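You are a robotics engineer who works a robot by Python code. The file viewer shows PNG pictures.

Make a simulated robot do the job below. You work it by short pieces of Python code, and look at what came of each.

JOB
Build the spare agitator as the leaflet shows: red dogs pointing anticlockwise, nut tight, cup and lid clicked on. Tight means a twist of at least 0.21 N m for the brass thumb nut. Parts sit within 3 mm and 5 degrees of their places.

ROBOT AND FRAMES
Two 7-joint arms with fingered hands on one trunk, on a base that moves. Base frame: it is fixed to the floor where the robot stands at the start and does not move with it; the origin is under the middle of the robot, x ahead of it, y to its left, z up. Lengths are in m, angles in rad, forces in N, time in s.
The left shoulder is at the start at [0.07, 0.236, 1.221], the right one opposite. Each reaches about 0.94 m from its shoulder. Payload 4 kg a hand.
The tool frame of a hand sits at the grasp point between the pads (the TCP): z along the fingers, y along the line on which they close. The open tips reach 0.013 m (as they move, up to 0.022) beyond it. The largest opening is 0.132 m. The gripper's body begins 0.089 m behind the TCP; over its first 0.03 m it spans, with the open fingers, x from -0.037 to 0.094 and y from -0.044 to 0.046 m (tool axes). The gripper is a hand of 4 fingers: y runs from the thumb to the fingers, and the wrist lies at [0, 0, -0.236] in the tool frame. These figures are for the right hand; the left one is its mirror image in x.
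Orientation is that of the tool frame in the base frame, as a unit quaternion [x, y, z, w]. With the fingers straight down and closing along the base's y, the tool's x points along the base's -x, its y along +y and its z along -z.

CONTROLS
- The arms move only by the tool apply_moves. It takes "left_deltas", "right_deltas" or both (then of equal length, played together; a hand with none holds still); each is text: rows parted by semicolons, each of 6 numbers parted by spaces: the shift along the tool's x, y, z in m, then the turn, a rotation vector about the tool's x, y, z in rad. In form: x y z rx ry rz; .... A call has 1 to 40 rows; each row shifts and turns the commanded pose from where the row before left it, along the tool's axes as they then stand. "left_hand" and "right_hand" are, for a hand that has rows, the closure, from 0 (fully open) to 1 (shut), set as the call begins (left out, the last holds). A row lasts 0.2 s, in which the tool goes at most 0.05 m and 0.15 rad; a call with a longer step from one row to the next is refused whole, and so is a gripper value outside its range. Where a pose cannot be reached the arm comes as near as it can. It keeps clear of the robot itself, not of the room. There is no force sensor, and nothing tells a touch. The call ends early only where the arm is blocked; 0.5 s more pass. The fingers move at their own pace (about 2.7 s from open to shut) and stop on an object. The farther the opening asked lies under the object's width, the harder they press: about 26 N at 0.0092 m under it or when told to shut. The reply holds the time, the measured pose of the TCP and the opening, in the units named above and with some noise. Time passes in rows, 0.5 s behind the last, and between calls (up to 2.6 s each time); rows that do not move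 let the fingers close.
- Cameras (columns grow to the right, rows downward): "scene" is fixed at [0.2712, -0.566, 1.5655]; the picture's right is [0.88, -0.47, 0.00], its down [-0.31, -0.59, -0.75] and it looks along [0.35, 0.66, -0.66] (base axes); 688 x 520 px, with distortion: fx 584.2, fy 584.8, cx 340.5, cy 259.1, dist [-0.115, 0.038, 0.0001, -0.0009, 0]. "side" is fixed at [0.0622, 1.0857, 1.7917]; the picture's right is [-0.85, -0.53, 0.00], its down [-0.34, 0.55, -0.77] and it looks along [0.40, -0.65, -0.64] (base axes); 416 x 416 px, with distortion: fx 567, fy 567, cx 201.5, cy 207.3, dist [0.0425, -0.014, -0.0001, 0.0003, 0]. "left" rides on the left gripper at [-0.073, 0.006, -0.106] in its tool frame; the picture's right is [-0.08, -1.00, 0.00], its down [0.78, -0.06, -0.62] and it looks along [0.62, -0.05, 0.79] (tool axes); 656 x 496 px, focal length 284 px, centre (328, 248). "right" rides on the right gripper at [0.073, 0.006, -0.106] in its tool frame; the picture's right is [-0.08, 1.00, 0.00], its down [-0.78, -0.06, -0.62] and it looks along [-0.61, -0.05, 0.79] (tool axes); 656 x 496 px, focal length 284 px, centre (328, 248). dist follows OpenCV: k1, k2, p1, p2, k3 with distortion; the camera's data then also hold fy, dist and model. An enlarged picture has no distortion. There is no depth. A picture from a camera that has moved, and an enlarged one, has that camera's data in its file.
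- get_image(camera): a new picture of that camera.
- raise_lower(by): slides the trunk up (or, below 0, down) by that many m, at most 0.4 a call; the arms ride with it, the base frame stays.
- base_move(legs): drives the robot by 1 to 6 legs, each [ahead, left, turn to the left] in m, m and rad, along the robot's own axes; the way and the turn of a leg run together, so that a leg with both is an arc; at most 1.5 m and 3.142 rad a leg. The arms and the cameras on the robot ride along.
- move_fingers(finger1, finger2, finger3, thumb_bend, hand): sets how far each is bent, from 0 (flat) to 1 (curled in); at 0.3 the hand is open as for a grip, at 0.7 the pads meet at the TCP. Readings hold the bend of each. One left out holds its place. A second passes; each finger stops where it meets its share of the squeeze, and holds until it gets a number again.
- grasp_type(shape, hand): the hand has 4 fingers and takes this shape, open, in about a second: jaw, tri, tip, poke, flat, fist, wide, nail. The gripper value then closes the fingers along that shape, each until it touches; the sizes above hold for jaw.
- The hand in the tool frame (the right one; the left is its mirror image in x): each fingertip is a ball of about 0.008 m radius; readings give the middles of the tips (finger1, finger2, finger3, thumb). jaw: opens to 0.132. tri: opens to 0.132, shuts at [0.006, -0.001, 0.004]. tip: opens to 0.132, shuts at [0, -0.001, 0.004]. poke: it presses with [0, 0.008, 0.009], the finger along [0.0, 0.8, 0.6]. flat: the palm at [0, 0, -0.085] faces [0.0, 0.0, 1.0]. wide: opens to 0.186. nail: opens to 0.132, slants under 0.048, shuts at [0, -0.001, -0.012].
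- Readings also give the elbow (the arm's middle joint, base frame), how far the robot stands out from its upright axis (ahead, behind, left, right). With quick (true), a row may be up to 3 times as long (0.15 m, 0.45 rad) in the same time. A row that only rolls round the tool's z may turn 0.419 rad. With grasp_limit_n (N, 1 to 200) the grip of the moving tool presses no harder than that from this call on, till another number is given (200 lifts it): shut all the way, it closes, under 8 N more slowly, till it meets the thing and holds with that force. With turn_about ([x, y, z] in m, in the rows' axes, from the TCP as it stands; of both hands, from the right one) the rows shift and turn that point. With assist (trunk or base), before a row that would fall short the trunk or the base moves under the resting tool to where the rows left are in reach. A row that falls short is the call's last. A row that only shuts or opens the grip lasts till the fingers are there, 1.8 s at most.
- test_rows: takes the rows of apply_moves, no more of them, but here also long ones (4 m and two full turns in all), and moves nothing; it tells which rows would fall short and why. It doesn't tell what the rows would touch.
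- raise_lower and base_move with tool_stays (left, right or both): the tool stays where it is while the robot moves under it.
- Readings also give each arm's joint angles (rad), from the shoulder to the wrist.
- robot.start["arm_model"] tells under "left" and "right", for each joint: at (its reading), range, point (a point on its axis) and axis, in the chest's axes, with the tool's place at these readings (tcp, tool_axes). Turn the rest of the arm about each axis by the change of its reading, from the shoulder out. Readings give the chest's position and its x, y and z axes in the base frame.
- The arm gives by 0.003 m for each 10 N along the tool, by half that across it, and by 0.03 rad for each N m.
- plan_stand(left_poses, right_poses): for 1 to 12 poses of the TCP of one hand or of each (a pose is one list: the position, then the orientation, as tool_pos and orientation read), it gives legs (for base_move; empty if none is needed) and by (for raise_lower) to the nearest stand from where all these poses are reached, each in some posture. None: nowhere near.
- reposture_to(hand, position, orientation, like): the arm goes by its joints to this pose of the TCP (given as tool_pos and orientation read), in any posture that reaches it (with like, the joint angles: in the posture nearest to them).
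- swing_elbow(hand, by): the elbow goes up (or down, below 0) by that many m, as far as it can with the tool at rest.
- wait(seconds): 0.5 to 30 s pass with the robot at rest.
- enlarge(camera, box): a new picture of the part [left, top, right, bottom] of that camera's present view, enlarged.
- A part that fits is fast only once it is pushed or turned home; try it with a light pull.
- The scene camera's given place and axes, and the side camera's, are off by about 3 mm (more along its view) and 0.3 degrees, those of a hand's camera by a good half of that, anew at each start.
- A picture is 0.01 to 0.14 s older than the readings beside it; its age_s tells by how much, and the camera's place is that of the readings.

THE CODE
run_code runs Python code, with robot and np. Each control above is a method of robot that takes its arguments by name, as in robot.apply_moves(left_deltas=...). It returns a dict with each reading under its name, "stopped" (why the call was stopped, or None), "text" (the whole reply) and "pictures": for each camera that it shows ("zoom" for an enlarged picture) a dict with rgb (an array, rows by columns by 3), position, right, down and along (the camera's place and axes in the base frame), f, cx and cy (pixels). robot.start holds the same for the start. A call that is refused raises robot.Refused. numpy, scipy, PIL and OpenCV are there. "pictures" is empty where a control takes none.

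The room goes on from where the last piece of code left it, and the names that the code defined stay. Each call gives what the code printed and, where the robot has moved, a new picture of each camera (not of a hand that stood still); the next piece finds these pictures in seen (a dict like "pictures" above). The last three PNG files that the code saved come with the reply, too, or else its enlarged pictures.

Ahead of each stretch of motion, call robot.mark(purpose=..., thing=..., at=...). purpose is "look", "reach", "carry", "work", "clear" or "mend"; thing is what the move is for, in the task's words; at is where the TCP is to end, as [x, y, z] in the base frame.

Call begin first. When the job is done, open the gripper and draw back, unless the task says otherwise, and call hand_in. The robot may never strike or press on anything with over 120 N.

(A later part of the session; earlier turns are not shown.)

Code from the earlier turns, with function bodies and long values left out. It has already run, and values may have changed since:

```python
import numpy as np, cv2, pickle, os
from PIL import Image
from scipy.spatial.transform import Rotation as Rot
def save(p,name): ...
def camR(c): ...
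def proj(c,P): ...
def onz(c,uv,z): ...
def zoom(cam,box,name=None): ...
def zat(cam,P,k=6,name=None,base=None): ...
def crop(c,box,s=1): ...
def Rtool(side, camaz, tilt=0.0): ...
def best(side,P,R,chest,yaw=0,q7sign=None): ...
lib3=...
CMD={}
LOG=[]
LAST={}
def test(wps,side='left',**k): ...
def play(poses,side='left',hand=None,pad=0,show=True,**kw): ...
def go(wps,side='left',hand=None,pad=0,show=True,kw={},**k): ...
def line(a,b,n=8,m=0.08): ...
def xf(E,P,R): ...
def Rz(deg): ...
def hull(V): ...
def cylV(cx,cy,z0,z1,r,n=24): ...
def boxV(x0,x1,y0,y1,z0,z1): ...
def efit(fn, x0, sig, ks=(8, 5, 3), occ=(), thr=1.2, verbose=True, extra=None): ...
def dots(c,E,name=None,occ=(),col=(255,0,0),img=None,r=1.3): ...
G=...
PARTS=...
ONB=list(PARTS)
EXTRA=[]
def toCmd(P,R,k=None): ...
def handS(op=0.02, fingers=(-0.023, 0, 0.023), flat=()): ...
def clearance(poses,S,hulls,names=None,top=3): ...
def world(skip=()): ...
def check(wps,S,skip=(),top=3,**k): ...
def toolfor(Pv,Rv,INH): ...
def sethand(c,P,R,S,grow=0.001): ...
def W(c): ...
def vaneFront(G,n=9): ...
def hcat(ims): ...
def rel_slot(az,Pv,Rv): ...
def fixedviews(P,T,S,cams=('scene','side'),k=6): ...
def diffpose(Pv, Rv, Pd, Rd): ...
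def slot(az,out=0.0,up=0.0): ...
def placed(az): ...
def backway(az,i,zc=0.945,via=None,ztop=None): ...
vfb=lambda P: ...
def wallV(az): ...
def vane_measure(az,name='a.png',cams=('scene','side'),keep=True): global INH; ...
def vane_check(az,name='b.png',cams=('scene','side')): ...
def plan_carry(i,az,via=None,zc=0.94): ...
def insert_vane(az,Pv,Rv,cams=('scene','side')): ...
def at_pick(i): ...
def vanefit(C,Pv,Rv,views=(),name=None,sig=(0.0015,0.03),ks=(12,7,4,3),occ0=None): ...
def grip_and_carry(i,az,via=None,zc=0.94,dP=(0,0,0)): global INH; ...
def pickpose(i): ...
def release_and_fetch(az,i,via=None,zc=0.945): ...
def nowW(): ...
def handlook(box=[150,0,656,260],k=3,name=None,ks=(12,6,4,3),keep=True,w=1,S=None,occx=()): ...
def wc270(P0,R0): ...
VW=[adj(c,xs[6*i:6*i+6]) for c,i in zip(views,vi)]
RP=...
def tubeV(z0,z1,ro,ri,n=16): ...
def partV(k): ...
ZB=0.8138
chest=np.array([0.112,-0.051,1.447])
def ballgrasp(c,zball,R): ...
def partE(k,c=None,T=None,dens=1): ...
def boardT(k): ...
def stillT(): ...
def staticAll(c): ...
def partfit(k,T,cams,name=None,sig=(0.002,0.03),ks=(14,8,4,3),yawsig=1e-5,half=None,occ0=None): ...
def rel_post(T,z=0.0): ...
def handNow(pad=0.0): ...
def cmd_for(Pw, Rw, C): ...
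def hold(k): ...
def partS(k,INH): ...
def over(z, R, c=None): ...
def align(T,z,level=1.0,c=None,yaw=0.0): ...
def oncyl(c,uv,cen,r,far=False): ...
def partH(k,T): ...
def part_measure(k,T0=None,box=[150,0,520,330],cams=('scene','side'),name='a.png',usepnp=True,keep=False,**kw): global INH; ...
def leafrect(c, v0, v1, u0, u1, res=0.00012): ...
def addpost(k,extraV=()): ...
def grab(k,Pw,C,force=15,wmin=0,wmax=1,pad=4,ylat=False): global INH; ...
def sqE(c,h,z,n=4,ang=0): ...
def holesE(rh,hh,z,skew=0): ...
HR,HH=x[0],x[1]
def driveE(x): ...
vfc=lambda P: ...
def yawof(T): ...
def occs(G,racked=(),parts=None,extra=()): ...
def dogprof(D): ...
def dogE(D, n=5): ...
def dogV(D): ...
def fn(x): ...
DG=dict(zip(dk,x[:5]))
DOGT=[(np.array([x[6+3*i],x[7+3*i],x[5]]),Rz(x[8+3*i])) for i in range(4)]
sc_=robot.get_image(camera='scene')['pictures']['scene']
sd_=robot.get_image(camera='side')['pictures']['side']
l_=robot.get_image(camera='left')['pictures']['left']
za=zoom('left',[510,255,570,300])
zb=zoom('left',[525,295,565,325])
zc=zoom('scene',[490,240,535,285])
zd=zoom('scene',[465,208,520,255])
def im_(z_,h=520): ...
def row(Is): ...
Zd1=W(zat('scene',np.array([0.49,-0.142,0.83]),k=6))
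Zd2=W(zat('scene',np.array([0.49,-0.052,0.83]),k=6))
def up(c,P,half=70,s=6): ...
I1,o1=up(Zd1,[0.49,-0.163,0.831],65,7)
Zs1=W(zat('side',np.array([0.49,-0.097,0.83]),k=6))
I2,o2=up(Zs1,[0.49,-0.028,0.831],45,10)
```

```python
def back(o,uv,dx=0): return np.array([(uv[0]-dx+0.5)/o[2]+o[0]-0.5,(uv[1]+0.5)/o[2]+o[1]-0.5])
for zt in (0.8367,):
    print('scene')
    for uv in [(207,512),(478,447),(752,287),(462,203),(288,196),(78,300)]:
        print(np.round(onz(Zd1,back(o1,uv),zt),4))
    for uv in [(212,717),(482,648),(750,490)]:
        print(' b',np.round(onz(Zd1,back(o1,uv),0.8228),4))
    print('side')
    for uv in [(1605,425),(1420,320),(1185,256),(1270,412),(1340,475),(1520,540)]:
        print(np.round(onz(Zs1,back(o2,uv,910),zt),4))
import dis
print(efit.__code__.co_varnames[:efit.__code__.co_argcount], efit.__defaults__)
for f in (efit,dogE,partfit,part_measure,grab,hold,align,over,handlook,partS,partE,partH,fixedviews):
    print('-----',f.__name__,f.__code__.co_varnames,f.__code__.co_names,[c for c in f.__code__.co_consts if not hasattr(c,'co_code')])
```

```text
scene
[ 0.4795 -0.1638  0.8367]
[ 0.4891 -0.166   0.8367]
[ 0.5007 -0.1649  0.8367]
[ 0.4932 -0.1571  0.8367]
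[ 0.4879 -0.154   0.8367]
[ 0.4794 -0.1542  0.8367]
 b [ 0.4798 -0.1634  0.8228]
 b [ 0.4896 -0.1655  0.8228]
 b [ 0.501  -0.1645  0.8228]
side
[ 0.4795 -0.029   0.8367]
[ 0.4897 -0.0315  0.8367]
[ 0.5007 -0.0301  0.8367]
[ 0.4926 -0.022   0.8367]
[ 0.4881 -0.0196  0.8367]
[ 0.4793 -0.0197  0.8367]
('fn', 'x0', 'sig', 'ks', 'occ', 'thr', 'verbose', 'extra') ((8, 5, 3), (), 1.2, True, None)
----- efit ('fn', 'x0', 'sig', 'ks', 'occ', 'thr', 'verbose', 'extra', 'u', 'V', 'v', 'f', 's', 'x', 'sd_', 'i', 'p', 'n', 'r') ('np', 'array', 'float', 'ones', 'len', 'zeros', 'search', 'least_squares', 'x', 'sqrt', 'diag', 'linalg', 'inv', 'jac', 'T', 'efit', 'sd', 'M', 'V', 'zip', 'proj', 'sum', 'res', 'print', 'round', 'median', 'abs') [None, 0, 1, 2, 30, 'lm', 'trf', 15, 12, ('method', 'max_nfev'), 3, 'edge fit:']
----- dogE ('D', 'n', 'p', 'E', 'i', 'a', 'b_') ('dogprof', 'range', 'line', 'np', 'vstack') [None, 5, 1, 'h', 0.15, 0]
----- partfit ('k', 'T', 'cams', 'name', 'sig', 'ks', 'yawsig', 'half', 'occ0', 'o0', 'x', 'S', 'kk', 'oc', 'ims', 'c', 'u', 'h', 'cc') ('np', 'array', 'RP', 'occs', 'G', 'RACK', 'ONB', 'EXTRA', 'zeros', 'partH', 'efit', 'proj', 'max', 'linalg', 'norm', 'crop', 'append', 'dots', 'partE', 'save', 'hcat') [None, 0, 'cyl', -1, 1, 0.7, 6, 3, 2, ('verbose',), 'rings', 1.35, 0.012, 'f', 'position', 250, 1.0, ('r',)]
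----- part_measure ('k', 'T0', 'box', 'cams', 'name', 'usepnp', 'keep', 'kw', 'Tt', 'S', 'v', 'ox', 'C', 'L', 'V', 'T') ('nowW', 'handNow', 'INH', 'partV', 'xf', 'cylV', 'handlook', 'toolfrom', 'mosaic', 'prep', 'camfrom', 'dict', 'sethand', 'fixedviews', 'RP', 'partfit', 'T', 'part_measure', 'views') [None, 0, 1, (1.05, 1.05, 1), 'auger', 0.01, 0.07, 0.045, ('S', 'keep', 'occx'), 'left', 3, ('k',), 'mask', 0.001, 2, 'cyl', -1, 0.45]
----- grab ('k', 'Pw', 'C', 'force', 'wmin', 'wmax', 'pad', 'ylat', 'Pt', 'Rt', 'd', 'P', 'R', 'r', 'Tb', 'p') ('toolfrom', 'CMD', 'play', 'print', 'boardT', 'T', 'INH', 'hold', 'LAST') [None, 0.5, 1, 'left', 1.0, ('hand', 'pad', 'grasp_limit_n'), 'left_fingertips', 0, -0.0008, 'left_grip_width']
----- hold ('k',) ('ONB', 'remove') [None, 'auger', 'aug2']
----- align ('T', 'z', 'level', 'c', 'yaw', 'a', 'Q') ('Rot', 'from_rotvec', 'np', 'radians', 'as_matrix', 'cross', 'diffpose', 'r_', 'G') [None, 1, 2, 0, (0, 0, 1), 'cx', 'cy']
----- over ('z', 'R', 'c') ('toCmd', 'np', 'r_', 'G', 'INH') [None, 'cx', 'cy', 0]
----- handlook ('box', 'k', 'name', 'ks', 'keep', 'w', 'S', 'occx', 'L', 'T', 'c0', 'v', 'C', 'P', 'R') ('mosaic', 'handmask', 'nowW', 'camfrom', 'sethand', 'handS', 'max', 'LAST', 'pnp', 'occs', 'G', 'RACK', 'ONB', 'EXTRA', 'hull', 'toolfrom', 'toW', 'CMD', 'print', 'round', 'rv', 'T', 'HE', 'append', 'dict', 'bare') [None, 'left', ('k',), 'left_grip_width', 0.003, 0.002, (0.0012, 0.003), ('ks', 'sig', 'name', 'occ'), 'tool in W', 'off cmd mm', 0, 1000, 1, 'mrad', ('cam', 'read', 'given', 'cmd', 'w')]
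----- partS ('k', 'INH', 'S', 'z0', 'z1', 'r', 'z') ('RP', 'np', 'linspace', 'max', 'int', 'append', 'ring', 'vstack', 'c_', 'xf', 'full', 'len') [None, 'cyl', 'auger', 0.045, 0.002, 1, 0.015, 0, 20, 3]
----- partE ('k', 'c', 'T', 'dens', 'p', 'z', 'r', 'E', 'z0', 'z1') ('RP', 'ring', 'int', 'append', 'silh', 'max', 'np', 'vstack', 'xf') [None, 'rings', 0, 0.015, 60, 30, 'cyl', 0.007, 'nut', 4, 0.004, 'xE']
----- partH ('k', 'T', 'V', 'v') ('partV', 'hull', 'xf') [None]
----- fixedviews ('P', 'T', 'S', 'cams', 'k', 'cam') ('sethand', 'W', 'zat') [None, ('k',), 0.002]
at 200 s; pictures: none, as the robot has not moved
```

```python
np.set_printoptions(linewidth=170,suppress=True,precision=4)
S_=handS(0.02,fingers=(0,),flat=(-0.023,0.023))
print(S_.shape)
print(S_[np.abs(S_[:,0])<0.001])
print(S_[np.abs(S_[:,0]-0.023)<0.001])
print(S_[(np.abs(S_[:,0])>0.001)&(np.abs(np.abs(S_[:,0])-0.023)>0.001)])
print({k:v for k,v in LAST.items() if k.startswith('left')})
print(RP['blue'] if 'blue' in RP else RP.keys())
for k in RP: print(k,{a:(np.round(b,4).tolist() if a in('c','rings','cyl') else '..') for a,b in RP[k].items()})
print(EXTRA.keys() if isinstance(EXTRA,dict) else len(EXTRA), list(world().keys()) if isinstance(world(),dict) else type(world()))
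```

```text
(88, 4)
[[ 0.      0.028  -0.09    0.011 ]
 [ 0.      0.0331 -0.0786  0.0111]
 [ 0.      0.0382 -0.0673  0.0112]
 [ 0.      0.0433 -0.0559  0.0114]
 [ 0.      0.0483 -0.0446  0.0115]
 [ 0.      0.0483 -0.0446  0.0115]
 [ 0.      0.0449 -0.0369  0.0111]
 [ 0.      0.0414 -0.0293  0.0107]
 [ 0.      0.0379 -0.0216  0.0104]
 [ 0.      0.0345 -0.014   0.01  ]
 [ 0.      0.0345 -0.014   0.01  ]
 [ 0.      0.0301 -0.0092  0.0096]
 [ 0.      0.0258 -0.0045  0.0093]
 [ 0.      0.0215  0.0003  0.0089]
 [ 0.      0.0172  0.005   0.0085]
 [ 0.     -0.028  -0.09    0.013 ]
 [ 0.     -0.0338 -0.0782  0.013 ]
 [ 0.     -0.0397 -0.0664  0.013 ]
 [ 0.     -0.0455 -0.0546  0.013 ]
 [ 0.     -0.0513 -0.0428  0.013 ]
 [ 0.     -0.0513 -0.0428  0.013 ]
 [ 0.     -0.0457 -0.0363  0.0125]
 [ 0.     -0.04   -0.0299  0.012 ]
 [ 0.     -0.0343 -0.0234  0.0115]
 [ 0.     -0.0286 -0.017   0.011 ]
 [ 0.     -0.0286 -0.017   0.011 ]
 [ 0.     -0.0263 -0.0118  0.0107]
 [ 0.     -0.0239 -0.0065  0.0104]
 [ 0.     -0.0216 -0.0013  0.0101]
 [ 0.     -0.0192  0.004   0.0098]
 [ 0.     -0.025  -0.106   0.021 ]
 [ 0.     -0.025  -0.125   0.021 ]
 [ 0.      0.     -0.106   0.021 ]
 [ 0.      0.     -0.125   0.021 ]
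 [ 0.      0.025  -0.106   0.021 ]
 [ 0.      0.025  -0.125   0.021 ]
 [ 0.      0.     -0.15    0.033 ]
 [ 0.      0.     -0.17    0.033 ]
 [ 0.      0.     -0.19    0.033 ]
 [ 0.      0.     -0.236   0.045 ]]
[[ 0.023   0.028  -0.09    0.011 ]
 [ 0.023   0.0373 -0.0813  0.0111]
 [ 0.023   0.0465 -0.0725  0.0112]
 [ 0.023   0.0558 -0.0638  0.0114]
 [ 0.023   0.065  -0.055   0.0115]
 [ 0.023   0.065  -0.055   0.0115]
 [ 0.023   0.0705 -0.0493  0.0111]
 [ 0.023   0.076  -0.0435  0.0107]
 [ 0.023   0.0815 -0.0377  0.0104]
 [ 0.023   0.087  -0.032   0.01  ]
 [ 0.023   0.087  -0.032   0.01  ]
 [ 0.023   0.091  -0.0278  0.0096]
 [ 0.023   0.095  -0.0235  0.0093]
 [ 0.023   0.099  -0.0192  0.0089]
 [ 0.023   0.103  -0.015   0.0085]]
[[-0.018 -0.025 -0.106  0.021]
 [-0.018 -0.025 -0.125  0.021]
 [-0.018  0.    -0.106  0.021]
 [-0.018  0.    -0.125  0.021]
 [-0.018  0.025 -0.106  0.021]
 [-0.018  0.025 -0.125  0.021]
 [ 0.018 -0.025 -0.106  0.021]
 [ 0.018 -0.025 -0.125  0.021]
 [ 0.018  0.    -0.106  0.021]
 [ 0.018  0.    -0.125  0.021]
 [ 0.018  0.025 -0.106  0.021]
 [ 0.018  0.025 -0.125  0.021]
 [ 0.047 -0.005 -0.122  0.013]
 [ 0.047 -0.005 -0.135  0.013]
 [ 0.047  0.005 -0.122  0.013]
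 [ 0.047  0.005 -0.135  0.013]
 [-0.08   0.006 -0.113  0.018]
 [-0.055  0.006 -0.115  0.01 ]]
{'left_tool_pos': [0.5697, 0.1622, 1.041], 'left_orientation': [0.766, -0.634, 0.083, 0.067], 'left_grip_width': 0.0188, 'left_shape': 'tip', 'left_bend': [0.25, 0.66, 0.16, 0.64], 'left_fingertips': [[-0.023, 0.0783, 0.0041], [-0.0004, 0.0149, 0.0046], [0.0222, 0.0866, 0.0006], [0.0002, -0.0184, 0.0032]], 'left_joint angles': [1.6, 0.946, -1.946, 2.011, -1.038, -0.061, -0.361], 'left_elbow': [0.4049, 0.4479, 1.4442], "left joints allow a turn about the tool's z of": [2.793, -3.316]}
{'c': (np.float64(0.7481949087425148), np.float64(0.020409473287466767)), 'rings': [(0.0158, 0.0397), (0.0038, 0.0204), (0.0008, 0.0397), (0.016, 0.0349)], 'cyl': [(0, 0.016, 0.0399)], 'hole': 0.035}
grey {'c': [0.7081, -0.1221], 'rings': [[0.0058, 0.0497], [0.0179, 0.0278], [0.0179, 0.0205], [0.0008, 0.0497]], 'cyl': [[0.0, 0.006, 0.0499], [0.006, 0.018, 0.0279]], 'hole': '..'}
auger {'c': [0.519, 0.3507], 'rings': [[0.0816, 0.0285], [0.0816, 0.0205], [0.0004, 0.0283]], 'cyl': [[0.0, 0.082, 0.0286]], 'hole': '..'}
blue {'c': [0.7482, 0.0204], 'rings': [[0.0158, 0.0397], [0.0038, 0.0204], [0.0008, 0.0397], [0.016, 0.0349]], 'cyl': [[0.0, 0.016, 0.0399]], 'hole': '..'}
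yellow {'c': [0.7553, 0.204], 'rings': [[0.0081, 0.0323], [0.0222, 0.0112], [0.0222, 0.0044], [0.0002, 0.0322]], 'cyl': [[0.0, 0.008, 0.0324], [0.008, 0.022, 0.0114]], 'hole': '..', 'yaw': '..', 'xE': '..'}
black {'c': [0.7389, 0.2965], 'rings': [[0.0024, 0.0309], [0.0118, 0.012], [0.0117, 0.0046]], 'cyl': [[0.0, 0.0025, 0.031], [0.0025, 0.012, 0.012]], 'hole': '..'}
nut {'c': [0.6106, 0.4143], 'rings': [[0.0137, 0.0147], [0.0136, 0.0044], [0.0004, 0.0147]], 'cyl': [[0.0, 0.014, 0.0148]], 'hole': '..'}
cup {'c': [0.569, -0.0824], 'rings': [[0.0877, 0.0436], [0.0876, 0.0403], [0.0744, 0.005], [0.0008, 0.0436]], 'cyl': [[0.0, 0.088, 0.0437]], 'hole': '..'}
green {'c': [0.5275, -0.1888], 'rings': [[0.0323, 0.0108], [0.0007, 0.0108]], 'cyl': [[0.0, 0.0325, 0.011]], 'hole': '..'}
lid {'c': [0.6964, 0.3842], 'rings': [[0.0094, 0.0428], [0.0236, 0.0102]], 'cyl': [[0.005, 0.0095, 0.0432], [0.0095, 0.024, 0.011]], 'hole': '..'}
31 <class 'tuple'>
at 200 s; pictures: none, as the robot has not moved
```

```python
lib8='''
def dogE(D,n=7,peg=False):
    # local: origin at the peg's axis on the dog's underside, x toward the tip, z up
    p=D['p']; E=[]
    for i in range(6):
        a,b=p[i],p[(i+1)%6]; m=max(3,int(n*np.linalg.norm(a-b)/0.01))
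        for z in (0,D['h']): E.append(line((*a,z),(*b,z),m,0.15))
        if i in (0,2,5): E.append(line((*a,0),(*a,D['h']),n+2,0.15))
    if peg:
        h=D['pw']; q=np.array([[h,h],[-h,h],[-h,-h],[h,-h]])
        for i in range(4):
            a,b=q[i],q[(i+1)%4]; E.append(line((*a,-D['pl']),(*b,-D['pl']),5,0.22)); E.append(line((*a,-D['pl']),(*a,0),5,0.2))
    return np.vstack(E)
def dogV(D,peg=False):
    V=[np.array([[*a,z] for a in D['p'] for z in (0,D['h'])])]
    if peg: V.append(boxV(-D['pw'],D['pw'],-D['pw'],D['pw'],-D['pl'],0))
    return V
'''
exec(lib8)
p0=np.array([[0,-0.0048],[0.010,-0.007],[0.0213,-0.0058],[0.0135,0.002],[0.0087,0.005],[0,0.0048]])-[0.005,0]
DVs=[Zd1,Zd2,Zs1]
def unpack(x):
    p=p0.copy(); p[1:5]+=x[:8].reshape(4,2); p[0,1]-=x[8]; p[5,1]+=x[8]
    D=dict(p=p,h=0.0138+x[9],pw=0.003,pl=0.006)
    T=[(np.array([0.4844,-0.0243-0.045*i,0.8229])+np.r_[x[11+3*i:13+3*i],x[10]],Rz(np.degrees(x[13+3*i]))) for i in range(4)]
    return D,T
x=np.zeros(23); sg=[0.001]*11+[0.001,0.001,0.02]*4
for ks in ((6,4),(3,2)):
    D,T=unpack(x); oc=[hull(xf(dogV(D)[0],*t)) for t in T]+[hull(cylV(*RP['cup']['c'],ZB,ZB+0.088,0.0437))]
    def fn(x):
        D,T=unpack(x); E=np.vstack([xf(dogE(D),*t) for t in T]); return [(c,E) for c in DVs]
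    x=efit(fn,x,sg,ks,oc)
DG,DOGT=unpack(x)
print(DG['p']*1000,DG['h']); 
for t in DOGT: print(t[0],round(yawof(t),2))
E=np.vstack([xf(dogE(DG),*t) for t in DOGT])
ims=[]
for c,i in ((Zd1,3),(Zd2,0),(Zs1,1)):
    u=proj(c,DOGT[i][0]+[0.005,0,0.007])[0]; h=60 if c is not Zs1 else 40
    ims.append(dots(crop(c,[u[0]-h,u[1]-h,u[0]+h,u[1]+h],250/h),E,None,oc,col=(0,255,0)))
save(hcat(ims),'a.png'); print({k:round(float(G[k]),4) for k in ('kx0','kx1','ky0','ky1','kz','ba')})
```

```text
edge fit: [(249, 0.38), (250, 0.42), (339, 0.18)]
edge fit: [(246, 0.39), (249, 0.41), (334, 0.17)]
[[-5.     -4.7186]
 [ 5.0296 -6.9285]
 [16.4024 -5.8016]
 [ 8.558   2.0468]
 [ 3.6557  4.9829]
 [-5.      4.7186]] 0.013719623682373311
[ 0.4846 -0.0245  0.823 ] -0.02
[ 0.4845 -0.0693  0.823 ] 0.04
[ 0.4844 -0.1142  0.823 ] 0.16
[ 0.4844 -0.1591  0.823 ] 0.31
{'kx0': 0.466, 'kx1': 0.5058, 'ky0': -0.1866, 'ky1': 0.0027, 'kz': 0.8232, 'ba': -0.12}
at 200 s; pictures: a.png
```

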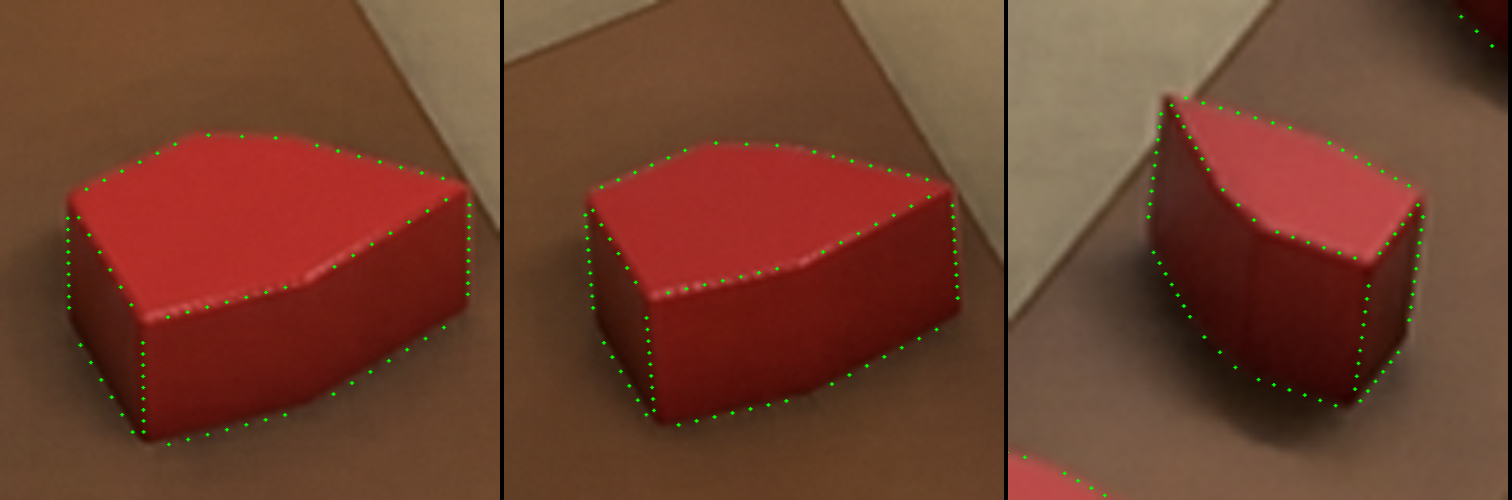

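```python
def nearest2(p,q):
    a=p; b=np.roll(p,-1,0); t=np.clip(((q-a)*(b-a)).sum(1)/((b-a)**2).sum(1),0,1); c=a+t[:,None]*(b-a); d=np.linalg.norm(c-q,axis=1); i=d.argmin(); return c[i],d[i]
def pinch2(alpha,off,rf,rr,p=None):
    p=DG['p'] if p is None else p
    u=np.array([np.cos(np.radians(alpha)),np.sin(np.radians(alpha))]); n=np.array([-u[1],u[0]]); out=[]
    for sg_,r_ in ((1,rf),(-1,rr)):
        s=0.04
        for _ in range(200):
            q=n*off+sg_*s*u; c,d=nearest2(p,q); s-=(d-r_)*0.9
        out.append((q,c,(q-c)/d))
    L=out[0][1]-out[1][1]; w=np.linalg.norm(L); L/=w
    return out,w,np.degrees(np.arccos(out[0][2]@L)),np.degrees(np.arccos(-out[1][2]@L))
for al in (-15,-10,10,15,20,25,30,35):
    best_=[]
    for off in np.arange(-0.005,0.005,0.0005):
        o,w_,a1,a2=pinch2(al,off,0.008,0.009); best_.append((round(max(a1,a2),1),round(off*1000,1),(o[0][1]*1000).round(1).tolist(),(o[1][1]*1000).round(1).tolist(),round(a1),round(a2)))
    print(al); [print('   ',b) for b in sorted(best_)[:4]]
```

```text
-15
    (np.float64(15.5), np.float64(-3.5), [16.4, -5.8], [-5.0, 0.1], 15, 15)
    (np.float64(16.8), np.float64(-3.0), [16.4, -5.8], [-5.0, 0.6], 10, 17)
    (np.float64(18.0), np.float64(-2.5), [16.4, -5.8], [-5.0, 1.2], 5, 18)
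    (np.float64(19.3), np.float64(-2.0), [16.4, -5.8], [-5.0, 1.7], 0, 19)
-10
    (np.float64(11.1), np.float64(-4.0), [16.4, -5.8], [-5.0, -1.6], 7, 11)
    (np.float64(12.0), np.float64(-4.5), [16.4, -5.8], [-5.0, -2.1], 12, 10)
    (np.float64(12.4), np.float64(-3.5), [16.4, -5.8], [-5.0, -1.1], 2, 12)
    (np.float64(13.7), np.float64(-3.0), [16.4, -5.8], [-5.0, -0.6], 3, 14)
10
    (np.float64(39.3), np.float64(-5.0), [16.4, -5.8], [-5.0, -4.7], 39, 21)
    (np.float64(43.4), np.float64(-4.5), [16.4, -5.8], [-5.0, -4.7], 43, 17)
    (np.float64(43.8), np.float64(-2.0), [14.7, -4.1], [-5.0, -4.5], 44, 1)
    (np.float64(44.0), np.float64(-1.5), [14.3, -3.7], [-5.0, -4.0], 44, 1)
15
    (np.float64(35.5), np.float64(-0.5), [12.0, -1.4], [-5.0, -4.3], 36, 9)
    (np.float64(35.6), np.float64(-1.0), [12.4, -1.8], [-5.0, -4.7], 36, 9)
    (np.float64(35.7), np.float64(-0.0), [11.6, -1.0], [-5.0, -3.8], 36, 9)
    (np.float64(35.8), np.float64(0.5), [11.2, -0.6], [-5.0, -3.2], 36, 9)
20
    (np.float64(26.1), np.float64(0.5), [10.0, 0.6], [-5.0, -4.6], 26, 19)
    (np.float64(26.1), np.float64(1.0), [9.6, 1.0], [-5.0, -4.0], 26, 19)
    (np.float64(26.1), np.float64(1.5), [9.2, 1.4], [-5.0, -3.5], 26, 19)
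    (np.float64(26.2), np.float64(2.0), [8.9, 1.8], [-5.0, -3.0], 26, 19)
25
    (np.float64(20.2), np.float64(0.5), [8.9, 1.7], [-5.0, -4.7], 20, 17)
    (np.float64(22.1), np.float64(-0.0), [9.3, 1.3], [-5.0, -4.7], 22, 12)
    (np.float64(22.1), np.float64(1.0), [8.6, 2.0], [-5.0, -4.7], 19, 22)
    (np.float64(23.9), np.float64(-0.5), [9.7, 0.9], [-5.0, -4.7], 24, 7)
30
    (np.float64(18.7), np.float64(-0.5), [8.6, 2.0], [-5.0, -4.7], 19, 3)
    (np.float64(20.5), np.float64(-1.0), [9.0, 1.6], [-5.0, -4.7], 21, 2)
    (np.float64(21.7), np.float64(-0.0), [8.6, 2.0], [-5.0, -4.7], 22, 7)
    (np.float64(22.3), np.float64(-1.5), [9.3, 1.3], [-5.0, -4.7], 22, 7)
35
    (np.float64(19.0), np.float64(-2.0), [8.7, 1.9], [-5.0, -4.7], 19, 15)
    (np.float64(20.8), np.float64(-2.5), [9.0, 1.6], [-5.0, -4.7], 21, 20)
    (np.float64(21.0), np.float64(-1.5), [8.6, 2.0], [-5.0, -4.7], 21, 12)
    (np.float64(23.8), np.float64(2.5), [6.2, 3.4], [-5.0, -4.7], 23, 24)
at 200 s; pictures: none, as the robot has not moved
```

```python
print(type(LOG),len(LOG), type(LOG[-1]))
e=LOG[-1]; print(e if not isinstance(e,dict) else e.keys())
seen_=set()
for e in LOG:
    d=e if isinstance(e,dict) else [q for q in e if isinstance(q,dict)][0]
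    if 'left_fingertips' in d:
        key=(d.get('left_shape'),round(d['left_grip_width'],3))
        if key in seen_: continue
        seen_.add(key); F=np.array(d['left_fingertips']); print(d.get('time'),key,d['left_bend'],F[1],F[3],F[0],'dist',round(np.linalg.norm(F[1]-F[3]),4))
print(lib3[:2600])
```

```text
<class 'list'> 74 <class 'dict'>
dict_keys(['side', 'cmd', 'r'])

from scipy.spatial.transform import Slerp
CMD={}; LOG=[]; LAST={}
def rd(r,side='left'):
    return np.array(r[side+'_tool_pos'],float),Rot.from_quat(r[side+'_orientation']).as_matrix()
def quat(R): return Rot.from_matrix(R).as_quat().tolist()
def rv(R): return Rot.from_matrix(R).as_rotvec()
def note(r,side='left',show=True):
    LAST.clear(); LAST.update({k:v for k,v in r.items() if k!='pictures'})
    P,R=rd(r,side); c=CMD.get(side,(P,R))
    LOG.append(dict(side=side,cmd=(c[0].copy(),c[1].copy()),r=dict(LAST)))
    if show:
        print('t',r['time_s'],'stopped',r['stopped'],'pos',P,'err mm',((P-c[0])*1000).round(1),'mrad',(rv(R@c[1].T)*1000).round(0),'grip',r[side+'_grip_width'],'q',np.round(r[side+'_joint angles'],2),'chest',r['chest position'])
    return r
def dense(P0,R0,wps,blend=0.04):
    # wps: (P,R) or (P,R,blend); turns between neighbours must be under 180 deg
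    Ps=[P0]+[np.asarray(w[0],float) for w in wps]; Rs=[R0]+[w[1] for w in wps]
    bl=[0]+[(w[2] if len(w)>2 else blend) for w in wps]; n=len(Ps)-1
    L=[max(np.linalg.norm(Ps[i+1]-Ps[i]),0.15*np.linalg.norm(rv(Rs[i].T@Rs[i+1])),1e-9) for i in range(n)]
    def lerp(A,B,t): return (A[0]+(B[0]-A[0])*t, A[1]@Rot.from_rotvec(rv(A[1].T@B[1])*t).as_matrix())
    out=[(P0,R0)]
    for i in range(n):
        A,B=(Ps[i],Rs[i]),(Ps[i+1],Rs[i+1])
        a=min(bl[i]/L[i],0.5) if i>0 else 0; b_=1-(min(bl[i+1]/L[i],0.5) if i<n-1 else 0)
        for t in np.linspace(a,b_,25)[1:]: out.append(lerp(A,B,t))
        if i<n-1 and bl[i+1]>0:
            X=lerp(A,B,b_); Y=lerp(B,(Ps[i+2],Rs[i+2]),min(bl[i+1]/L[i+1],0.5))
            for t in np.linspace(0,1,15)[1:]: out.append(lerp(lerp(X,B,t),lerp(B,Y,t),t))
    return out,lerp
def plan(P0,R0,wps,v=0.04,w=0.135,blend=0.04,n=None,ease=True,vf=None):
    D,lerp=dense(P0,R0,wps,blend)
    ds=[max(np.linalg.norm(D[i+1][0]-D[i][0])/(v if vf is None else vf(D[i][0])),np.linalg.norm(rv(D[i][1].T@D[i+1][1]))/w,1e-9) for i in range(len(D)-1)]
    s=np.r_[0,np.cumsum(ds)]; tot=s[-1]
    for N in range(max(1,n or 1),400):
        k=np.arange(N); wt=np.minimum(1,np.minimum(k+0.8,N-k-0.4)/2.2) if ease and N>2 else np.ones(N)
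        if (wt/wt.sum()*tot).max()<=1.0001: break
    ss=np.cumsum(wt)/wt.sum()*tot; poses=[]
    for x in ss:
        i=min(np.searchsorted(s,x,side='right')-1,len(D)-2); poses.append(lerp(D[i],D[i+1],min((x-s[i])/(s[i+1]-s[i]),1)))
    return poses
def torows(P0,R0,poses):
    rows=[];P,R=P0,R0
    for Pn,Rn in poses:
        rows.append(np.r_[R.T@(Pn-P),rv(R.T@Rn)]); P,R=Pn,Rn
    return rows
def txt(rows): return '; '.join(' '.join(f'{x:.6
at 200 s; pictures: none, as the robot has not moved
```

```python
seen_=set()
for e in LOG:
    d=e['r']
    if 'left_fingertips' in d:
        key=(d.get('left_shape'),round(d['left_grip_width'],3))
        if key in seen_: continue
        seen_.add(key); F=np.array(d['left_fingertips']); print(d.get('time_s'),key,d['left_bend'],F[1],F[3],F[0],'dist',round(np.linalg.norm(F[1]-F[3]),4))
print(G['vt'])
Lz=zoom('left',[270,180,400,280],'a.png')
```

```text
5.5 ('jaw', 0.132) [0.3, 0.3, 0.3, 0.3] [0.0006 0.0749 0.005 ] [ 0.0001 -0.0756  0.0038] [-0.0238  0.0738  0.0056] dist 0.1505
19.1 ('jaw', 0.031) [0.62, 0.62, 0.62, 0.61] [-0.0001  0.0212  0.0045] [-0.0002 -0.0239  0.0035] [-0.0228  0.0218  0.0052] dist 0.0451
21.2 ('jaw', 0.032) [0.61, 0.61, 0.61, 0.6] [0.0001 0.023  0.005 ] [-0.0002 -0.0246  0.0033] [-0.0232  0.0227  0.0054] dist 0.0476
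26.9 ('jaw', 0.025) [0.62, 0.62, 0.62, 0.62] [-0.0003  0.0212  0.0047] [-0.0006 -0.0224  0.0029] [-0.023   0.0205  0.0047] dist 0.0436
28.3 ('jaw', 0.003) [0.7, 0.7, 0.7, 0.68] [0.0001 0.0077 0.0055] [ 0.0001 -0.0116  0.003 ] [-0.0232  0.0075  0.0052] dist 0.0195
41.3 ('jaw', 0.006) [0.69, 0.69, 0.69, 0.67] [-0.0001  0.0103  0.0063] [-0.0002 -0.0149  0.0027] [-0.0233  0.009   0.0066] dist 0.0255
50.8 ('jaw', 0.024) [0.62, 0.63, 0.63, 0.62] [-0.0008  0.0194  0.0065] [-0.0001 -0.0232  0.0042] [-0.0223  0.0206  0.0059] dist 0.0427
61.6 ('jaw', 0.004) [0.7, 0.7, 0.7, 0.68] [-0.0002  0.0071  0.0052] [-0.0005 -0.0117  0.0034] [-0.0231  0.0071  0.0052] dist 0.0189
62.5 ('jaw', 0.007) [0.69, 0.69, 0.69, 0.67] [0.0001 0.0092 0.0057] [ 0.     -0.0151  0.0032] [-0.0234  0.0092  0.0061] dist 0.0244
73.2 ('jaw', 0.002) [0.7, 0.7, 0.7, 0.68] [0.0002 0.0075 0.0046] [-0.0001 -0.0125  0.0035] [-0.0235  0.0074  0.0063] dist 0.02
86.8 ('jaw', 0.026) [0.63, 0.63, 0.63, 0.62] [-0.0001  0.0198  0.0061] [ 0.     -0.024   0.0038] [-0.0224  0.0208  0.0056] dist 0.0439
107.7 ('jaw', 0.005) [0.69, 0.69, 0.68, 0.68] [-0.0002  0.0097  0.005 ] [-0.0004 -0.0129  0.0042] [-0.0228  0.0096  0.0062] dist 0.0226
118.6 ('jaw', 0.001) [0.7, 0.7, 0.7, 0.69] [-0.0005  0.0079  0.0053] [-0.0001 -0.0108  0.002 ] [-0.0236  0.0064  0.0054] dist 0.019
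143.2 ('tip', 0.132) [0.12, 0.31, 0.12, 0.32] [-0.0006  0.0724  0.0062] [-0.0002 -0.0716  0.0052] [-0.0225  0.0924 -0.0053] dist 0.144
144.9 ('tip', 0.071) [0.04, 0.51, 0.02, 0.46] [0.     0.039  0.0046] [ 0.0003 -0.0493  0.0041] [-0.0227  0.1004 -0.0109] dist 0.0883
146.5 ('tip', 0.073) [0.01, 0.48, 0.01, 0.48] [0.     0.0452 0.0054] [-0.0003 -0.0469  0.0026] [-0.0233  0.1034 -0.0116] dist 0.0921
148.4 ('tip', 0.049) [0.1, 0.56, 0.11, 0.55] [-0.0008  0.0322  0.005 ] [-0.0003 -0.0338  0.0035] [-0.0239  0.0941 -0.0045] dist 0.066
159.8 ('tip', 0.063) [0.19, 0.51, 0.19, 0.51] [0.0005 0.0387 0.0053] [-0.0006 -0.0406  0.0034] [-0.023   0.0854  0.0003] dist 0.0793
162.9 ('tip', 0.077) [0.01, 0.47, 0.02, 0.47] [-0.0004  0.0473  0.0051] [-0.0005 -0.0474  0.0031] [-0.0226  0.1017 -0.012 ] dist 0.0947
164.3 ('tip', 0.054) [0.01, 0.54, 0.03, 0.53] [-0.0001  0.0343  0.005 ] [ 0.0003 -0.0382  0.0036] [-0.0226  0.1017 -0.012 ] dist 0.0725
167.9 ('tip', 0.051) [0.21, 0.56, 0.16, 0.54] [-0.0009  0.0323  0.0043] [ 0.     -0.0362  0.0032] [-0.0223  0.083   0.002 ] dist 0.0685
173.9 ('tip', 0.096) [0.01, 0.41, 0.01, 0.42] [-0.0002  0.0555  0.0055] [ 0.0002 -0.0581  0.0036] [-0.0223  0.1021 -0.0118] dist 0.1136
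177.3 ('tip', 0.097) [0.01, 0.41, 0.01, 0.41] [0.0005 0.0573 0.0047] [ 0.0002 -0.0581  0.0036] [-0.0229  0.1035 -0.013 ] dist 0.1154
182.6 ('tip', 0.082) [0.26, 0.49, 0.27, 0.43] [0.0005 0.042  0.0047] [ 0.0004 -0.0485  0.0037] [-0.023   0.0785  0.0048] dist 0.0905
186.6 ('tip', 0.099) [0.02, 0.4, 0.0, 0.4] [0.0005 0.0569 0.0048] [ 0.0009 -0.0596  0.0045] [-0.0233  0.1027 -0.0121] dist 0.1165
189.8 ('tip', 0.042) [0.01, 0.58, 0.05, 0.57] [-0.0006  0.0278  0.0053] [-0.0003 -0.0312  0.0035] [-0.0224  0.1036 -0.0133] dist 0.059
191.3 ('tip', 0.02) [0.02, 0.65, 0.06, 0.63] [0.0001 0.0163 0.005 ] [ 0.0002 -0.0207  0.0028] [-0.0232  0.1009 -0.0108] dist 0.0371
195.2 ('tip', 0.019) [0.25, 0.66, 0.16, 0.64] [-0.0005  0.0154  0.0048] [ 0.0002 -0.0184  0.0032] [-0.023   0.0783  0.0041] dist 0.0338
0.00635480284686556
at 200 s; pictures: a.png
```

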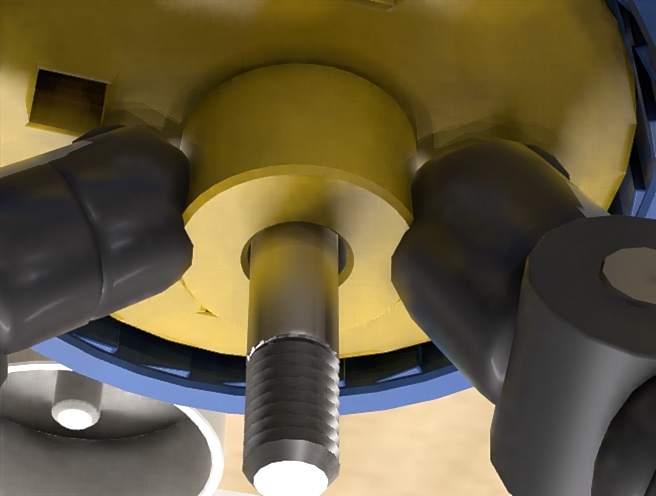

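```python
Tn=nowW(); Sn=handNow()
za=W(zat('scene',np.array([0.5706,0.162,1.05]),k=6)); zb=W(zat('side',np.array([0.5706,0.162,1.05]),k=6))
def circles(c,S,T,im=None,col=(0,255,0)):
    im=np.ascontiguousarray(c['rgb']).copy() if im is None else im
    X=xf(S[:,:3],*T); u=proj(c,X); dep=(X-c['position'])@camR(c)[2]
    for a,d,r_ in zip(u,dep,S[:,3]):
        if d>0.01 and np.abs(a).max()<5000: cv2.circle(im,tuple(np.round(a*16).astype(int).tolist()),int(r_*c['f']/d*16),col,1,cv2.LINE_AA,4)
    return im
F=np.array(LAST['left_fingertips']); St=np.c_[F,[0.008]*4]
u=proj(za,np.array([0.5706,0.162,1.055]))[0]; ca_=crop(za,[u[0]-220,u[1]-150,u[0]+220,u[1]+130],3)
u=proj(zb,np.array([0.5706,0.162,1.055]))[0]; cb_=crop(zb,[u[0]-170,u[1]-110,u[0]+170,u[1]+110],4)
save(circles(ca_,St,Tn),'a.png'); save(circles(cb_,St,Tn),'b.png')
```

```text
at 200 s; pictures: a.png, b.png
```

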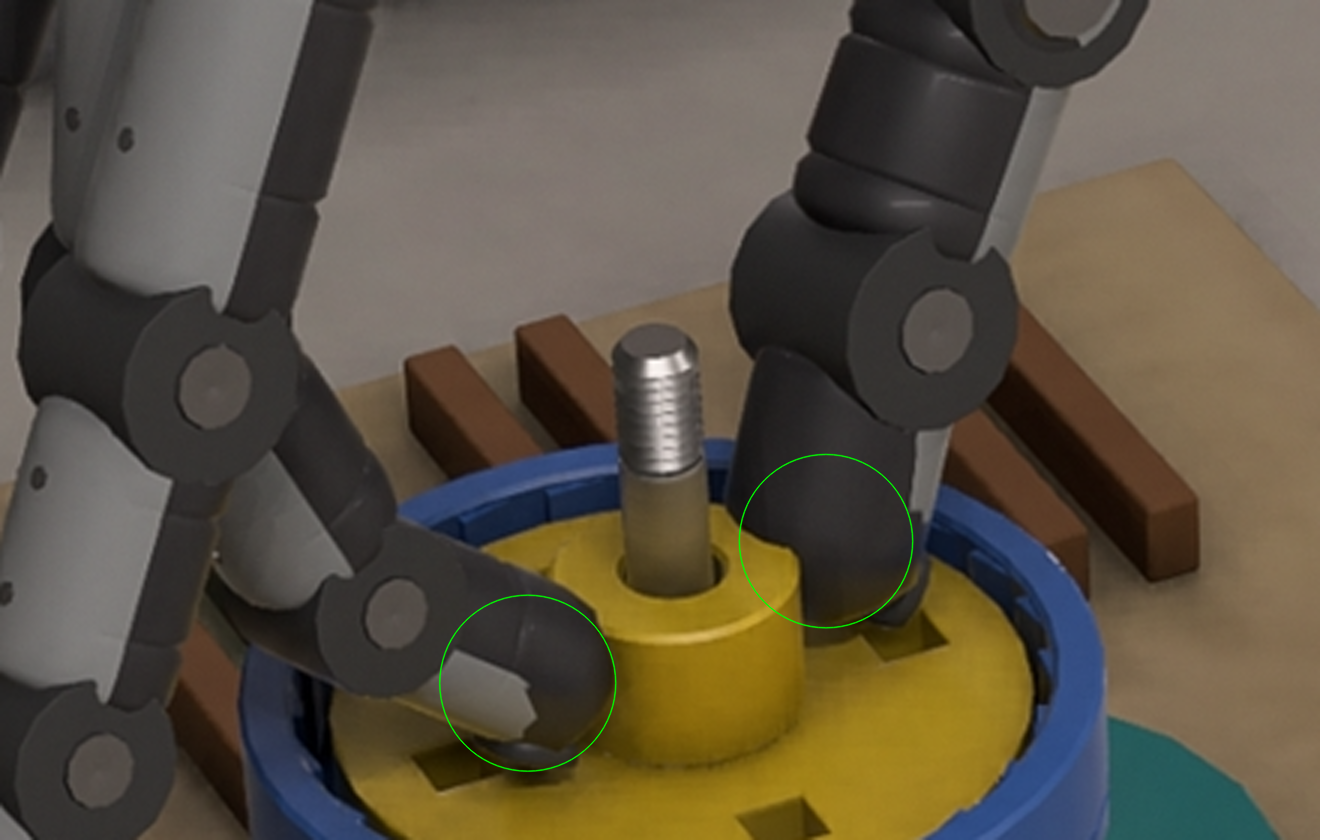

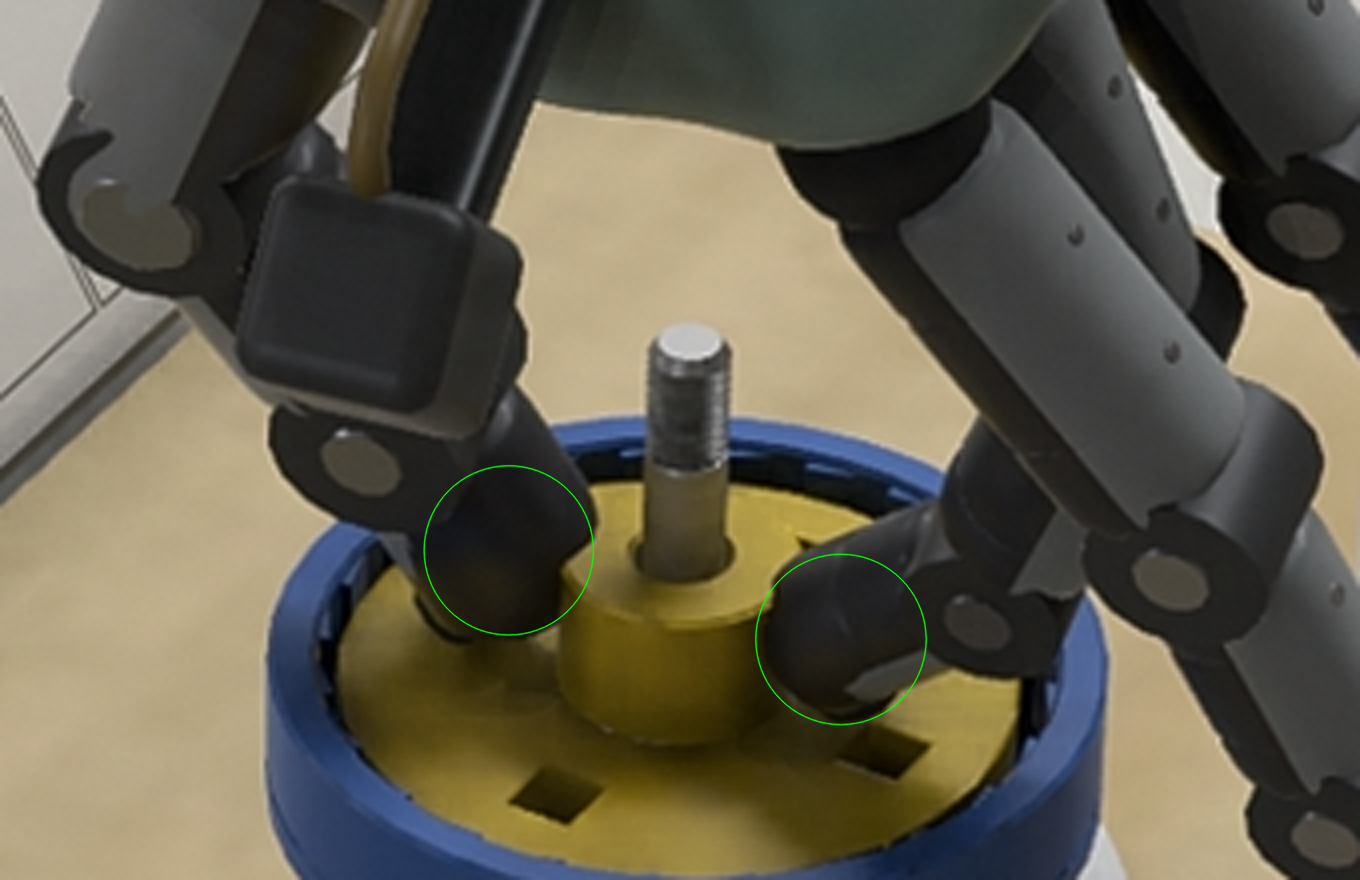

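```python
lib9='''
def dogtool(T,tilt=20,front='finger',pitch=3.0,dz=0.0032,yr=-0.0028,op=0.0):
    # tool pose (W) for the tail-to-tip pinch of a dog at pose T
    C_=DG['p'][2]; rear=np.array([DG['p'][0,0],yr]); L=(C_-rear)/np.linalg.norm(C_-rear)
    rf,rr=(0.0068,0.0086) if front=='finger' else (0.0086,0.0068)
    bf=C_+rf*L; br=rear-[rr,0]; al=np.degrees(np.arctan2(*(bf-br)[::-1])); mid=np.r_[(bf+br)/2,DG['h']-dz]
    R=Rtool('left',al-90+(0 if front=='finger' else 180),tilt)@Rot.from_euler('x',-pitch,degrees=True).as_matrix()
    P=mid-R@np.array([0,-0.0018,0.004])
    return T[0]+T[1]@P,T[1]@R
def holeT(az,dz=0.0):
    a=az-0.3; return np.r_[np.array([G['cx'],G['cy']])+HR*np.array([np.cos(np.radians(a)),np.sin(np.radians(a))]),1.028+dz],Rz(a+90)
def camazof(R): return np.degrees(np.arctan2(R[1,1],R[0,1]))-90
'''
exec(lib9)
P,R=dogtool(DOGT[0]); print(P,R,camazof(R)); print('balls',xf(np.array([[0,0.0165,0.0048],[0,-0.0202,0.003]]),P,R))
print(chest, LAST['chest position'])
cupH=[hull(cylV(*RP['cup']['c'],ZB,ZB+0.088,0.0437,48))]; grH=[hull(cylV(*RP['green']['c'],ZB,ZB+0.0325,0.011))]
So=handS(0.030,fingers=(0,),flat=(-0.023,0.023))
for i in range(4):
    for front in ('finger','thumb'):
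        o=[]
        for tl in (-40,-20,0,10,20,40):
            P,R=dogtool(DOGT[i],tl,front); q,m=best('left',P,R,np.array(LAST['chest position']))
            o.append(f"{tl}: cup {clearance([(P,R)],So,cupH)[0][0]} gr {clearance([(P,R)],So,grH)[0][0]} m {m:.2f}")
        print(i,front,' | '.join(o))
```

```text
[ 0.4907 -0.0308  0.8374] [[ 0.1008  0.991   0.0887]
 [ 0.9343 -0.1249  0.334 ]
 [ 0.342   0.0492 -0.9384]] -97.18227170392959
balls [[ 0.5075 -0.0313  0.8337]
 [ 0.471  -0.0273  0.8336]]
[ 0.112 -0.051  1.447] [0.1113, -0.0504, 1.447]
0 finger -40: cup -5.9 gr 138.3 m 0.94 | -20: cup -17.6 gr 106.8 m 0.70 | 0: cup -32.4 gr 86.5 m 0.46 | 10: cup -38.9 gr 70.8 m 0.36 | 20: cup -44.6 gr 52.0 m 0.26 | 40: cup -49.1 gr 27.4 m 0.10
0 thumb -40: cup -22.3 gr 40.3 m 0.08 | -20: cup -14.6 gr 71.5 m 0.21 | 0: cup -3.2 gr 99.9 m 0.44 | 10: cup 3.3 gr 112.8 m 0.56 | 20: cup 9.8 gr 135.4 m 0.68 | 40: cup 20.7 gr 136.0 m 0.87
1 finger -40: cup -37.5 gr 93.8 m 0.92 | -20: cup -35.7 gr 86.9 m 0.65 | 0: cup -31.3 gr 64.7 m 0.42 | 10: cup -34.3 gr 51.3 m 0.36 | 20: cup -35.7 gr 42.0 m 0.27 | 40: cup -37.4 gr 21.6 m 0.14
1 thumb -40: cup -17.7 gr 35.9 m 0.13 | -20: cup -26.4 gr 58.9 m 0.22 | 0: cup -30.9 gr 74.9 m 0.42 | 10: cup -30.1 gr 80.6 m 0.56 | 20: cup -27.2 gr 91.9 m 0.66 | 40: cup -18.8 gr 91.5 m 0.86
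2 finger -40: cup -48.4 gr 49.4 m 0.88 | -20: cup -43.2 gr 45.3 m 0.63 | 0: cup -31.6 gr 30.1 m 0.35 | 10: cup -23.4 gr 23.3 m 0.33 | 20: cup -14.9 gr 18.0 m 0.27 | 40: cup -1.2 gr 4.9 m -1.00
2 thumb -40: cup 14.3 gr 13.8 m -1.00 | -20: cup 7.2 gr 26.6 m 0.21 | 0: cup -6.9 gr 41.4 m 0.32 | 10: cup -13.8 gr 47.1 m 0.49 | 20: cup -20.1 gr 47.4 m 0.64 | 40: cup -30.0 gr 47.1 m 0.83
3 finger -40: cup -23.7 gr 7.4 m 0.77 | -20: cup -8.4 gr 6.0 m 0.59 | 0: cup 11.4 gr 0.1 m 0.28 | 10: cup 21.2 gr -2.6 m 0.23 | 20: cup 29.1 gr -3.9 m 0.13 | 40: cup 40.9 gr -7.9 m -1.00
3 thumb -40: cup 46.8 gr -9.0 m -1.00 | -20: cup 47.1 gr -5.6 m 0.08 | 0: cup 19.4 gr -0.0 m 0.23 | 10: cup 14.6 gr 2.7 m 0.39 | 20: cup 6.6 gr 5.3 m 0.54 | 40: cup -17.6 gr 5.3 m 0.72
at 200 s; pictures: none, as the robot has not moved
```

```python
P0c,R0c=CMD['left']
Rc=Rtool('left',170,8); cc0=np.array(RP['cup']['c']); cc1=np.array([0.68,-0.08])
def at_ball(c,zb,R): return np.r_[c,zb]-R@np.array([0,-0.0012,0.004])
Pc=at_ball(cc0,ZB+0.088-0.013,Rc); print(Pc,ballgrasp(cc0,ZB+0.075,Rc))
Rc1=Rtool('left',200,8); Pc1=at_ball(cc1,ZB+0.075,Rc1)
rel=[(P0c+[0,0,0.0015],R0c),(P0c+[0,0,0.002],R0c),(P0c+[0,0,0.008],R0c),(P0c+[0,0,0.022],R0c)]
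Rm=Rtool('left',140,10)
wcup=[toCmd(np.array([0.570,0.162,1.105]),R0c)+(0.025,),toCmd(np.array([0.569,0.0,1.10]),Rm)+(0.08,),toCmd(Pc+[0,0,0.06],Rc)+(0.035,),toCmd(Pc,Rc)]
sv=CMD['left']; CMD['left']=rel[-1]
vfc2=lambda P: 0.045 if P[2]>0.93 else 0.02
for op in (0.04,0.108): ps=check(wcup,handS(op,fingers=(0,),flat=(-0.023,0.023)),top=4,vf=vfc2,skip=('cup',) if op<0.1 else ())
print(len(ps)); CMD['left']=sv
test(rel[-1:]+wcup+[toCmd(Pc1+[0,0,0.01],Rc1)])
print(PARTS['cup'],ONB)
```

```text
[ 0.5683 -0.0834  0.8928] [ 0.5683 -0.0822  0.8938]
clear
   (13.9, 'set30', 'row', 0, [0.0, -0.029, 0.004, 0.01])
   (14.1, 'bolt', 'row', 0, [0.0, -0.029, 0.004, 0.01])
   (24.9, 'set28', 'row', 0, [0.0, -0.029, 0.004, 0.01])
   (27.9, 'set29', 'row', 0, [0.0, -0.029, 0.004, 0.01])
clear
   (5.9, 'cup', 'row', 51, [0.0, -0.062, -0.024, 0.012])
   (24.9, 'set28', 'row', 0, [0.0, 0.061, 0.005, 0.008])
   (27.9, 'set29', 'row', 0, [0.0, 0.061, 0.005, 0.008])
   (35.0, 'green', 'row', 51, [0.0, 0.061, 0.005, 0.008])
14
18 rows; every row is in reach
left fingertips at the last pose, as now bent (base frame): [[0.687, -0.164, 0.895], [0.687, -0.096, 0.897], [0.732, -0.156, 0.905], [0.675, -0.065, 0.899]]
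(np.float64(0.5690084839540939), np.float64(-0.08235405478235332), 0.813, 0.902, 0.0437) ['cup', 'green', 'black', 'nut', 'lid']
at 200 s; pictures: scene, side
```

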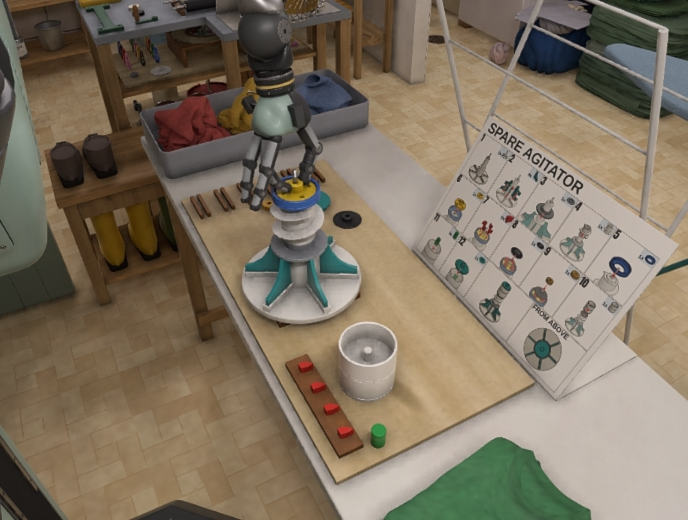

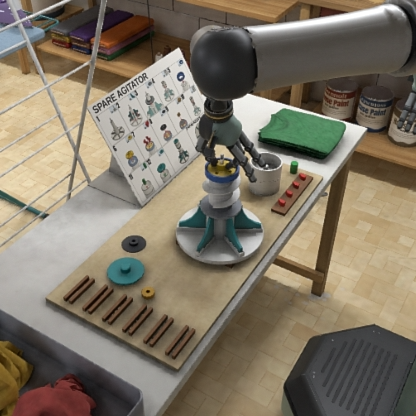

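```python
robot.mark(purpose='clear',thing='yellow carrier',at=rel[-1][0].tolist())
play(rel,hand=0.76)
robot.mark(purpose='reach',thing='cup (it blocks the middle red dogs)',at=Pc.tolist())
go(wcup,hand=0.17,vf=vfc2,n=16)
print(LAST['left_fingertips'])
```

```text
t 201.2 stopped None pos [0.569  0.1616 1.063 ] err mm [-0.1 -1.7  2.3] mrad [1. 1. 6.] grip 0.0325 q [ 1.64  0.96 -1.92  2.04 -1.08 -0.03 -0.34] chest [0.1113, -0.0504, 1.4469]
t 204.7 stopped None pos [ 0.5693 -0.0846  0.893 ] err mm [ 0.5 -1.   1.1] mrad [ 4. -1. -3.] grip 0.1097 q [ 1.25  0.07 -1.96  1.44 -1.08 -0.4   1.18] chest [0.1125, -0.0543, 1.4486]
[[-0.023, 0.0981, -0.0074], [-0.0003, 0.0616, 0.0065], [0.0227, 0.1004, -0.0106], [0.0001, -0.0654, 0.0042]]
at 205 s; pictures: scene, left, side
```

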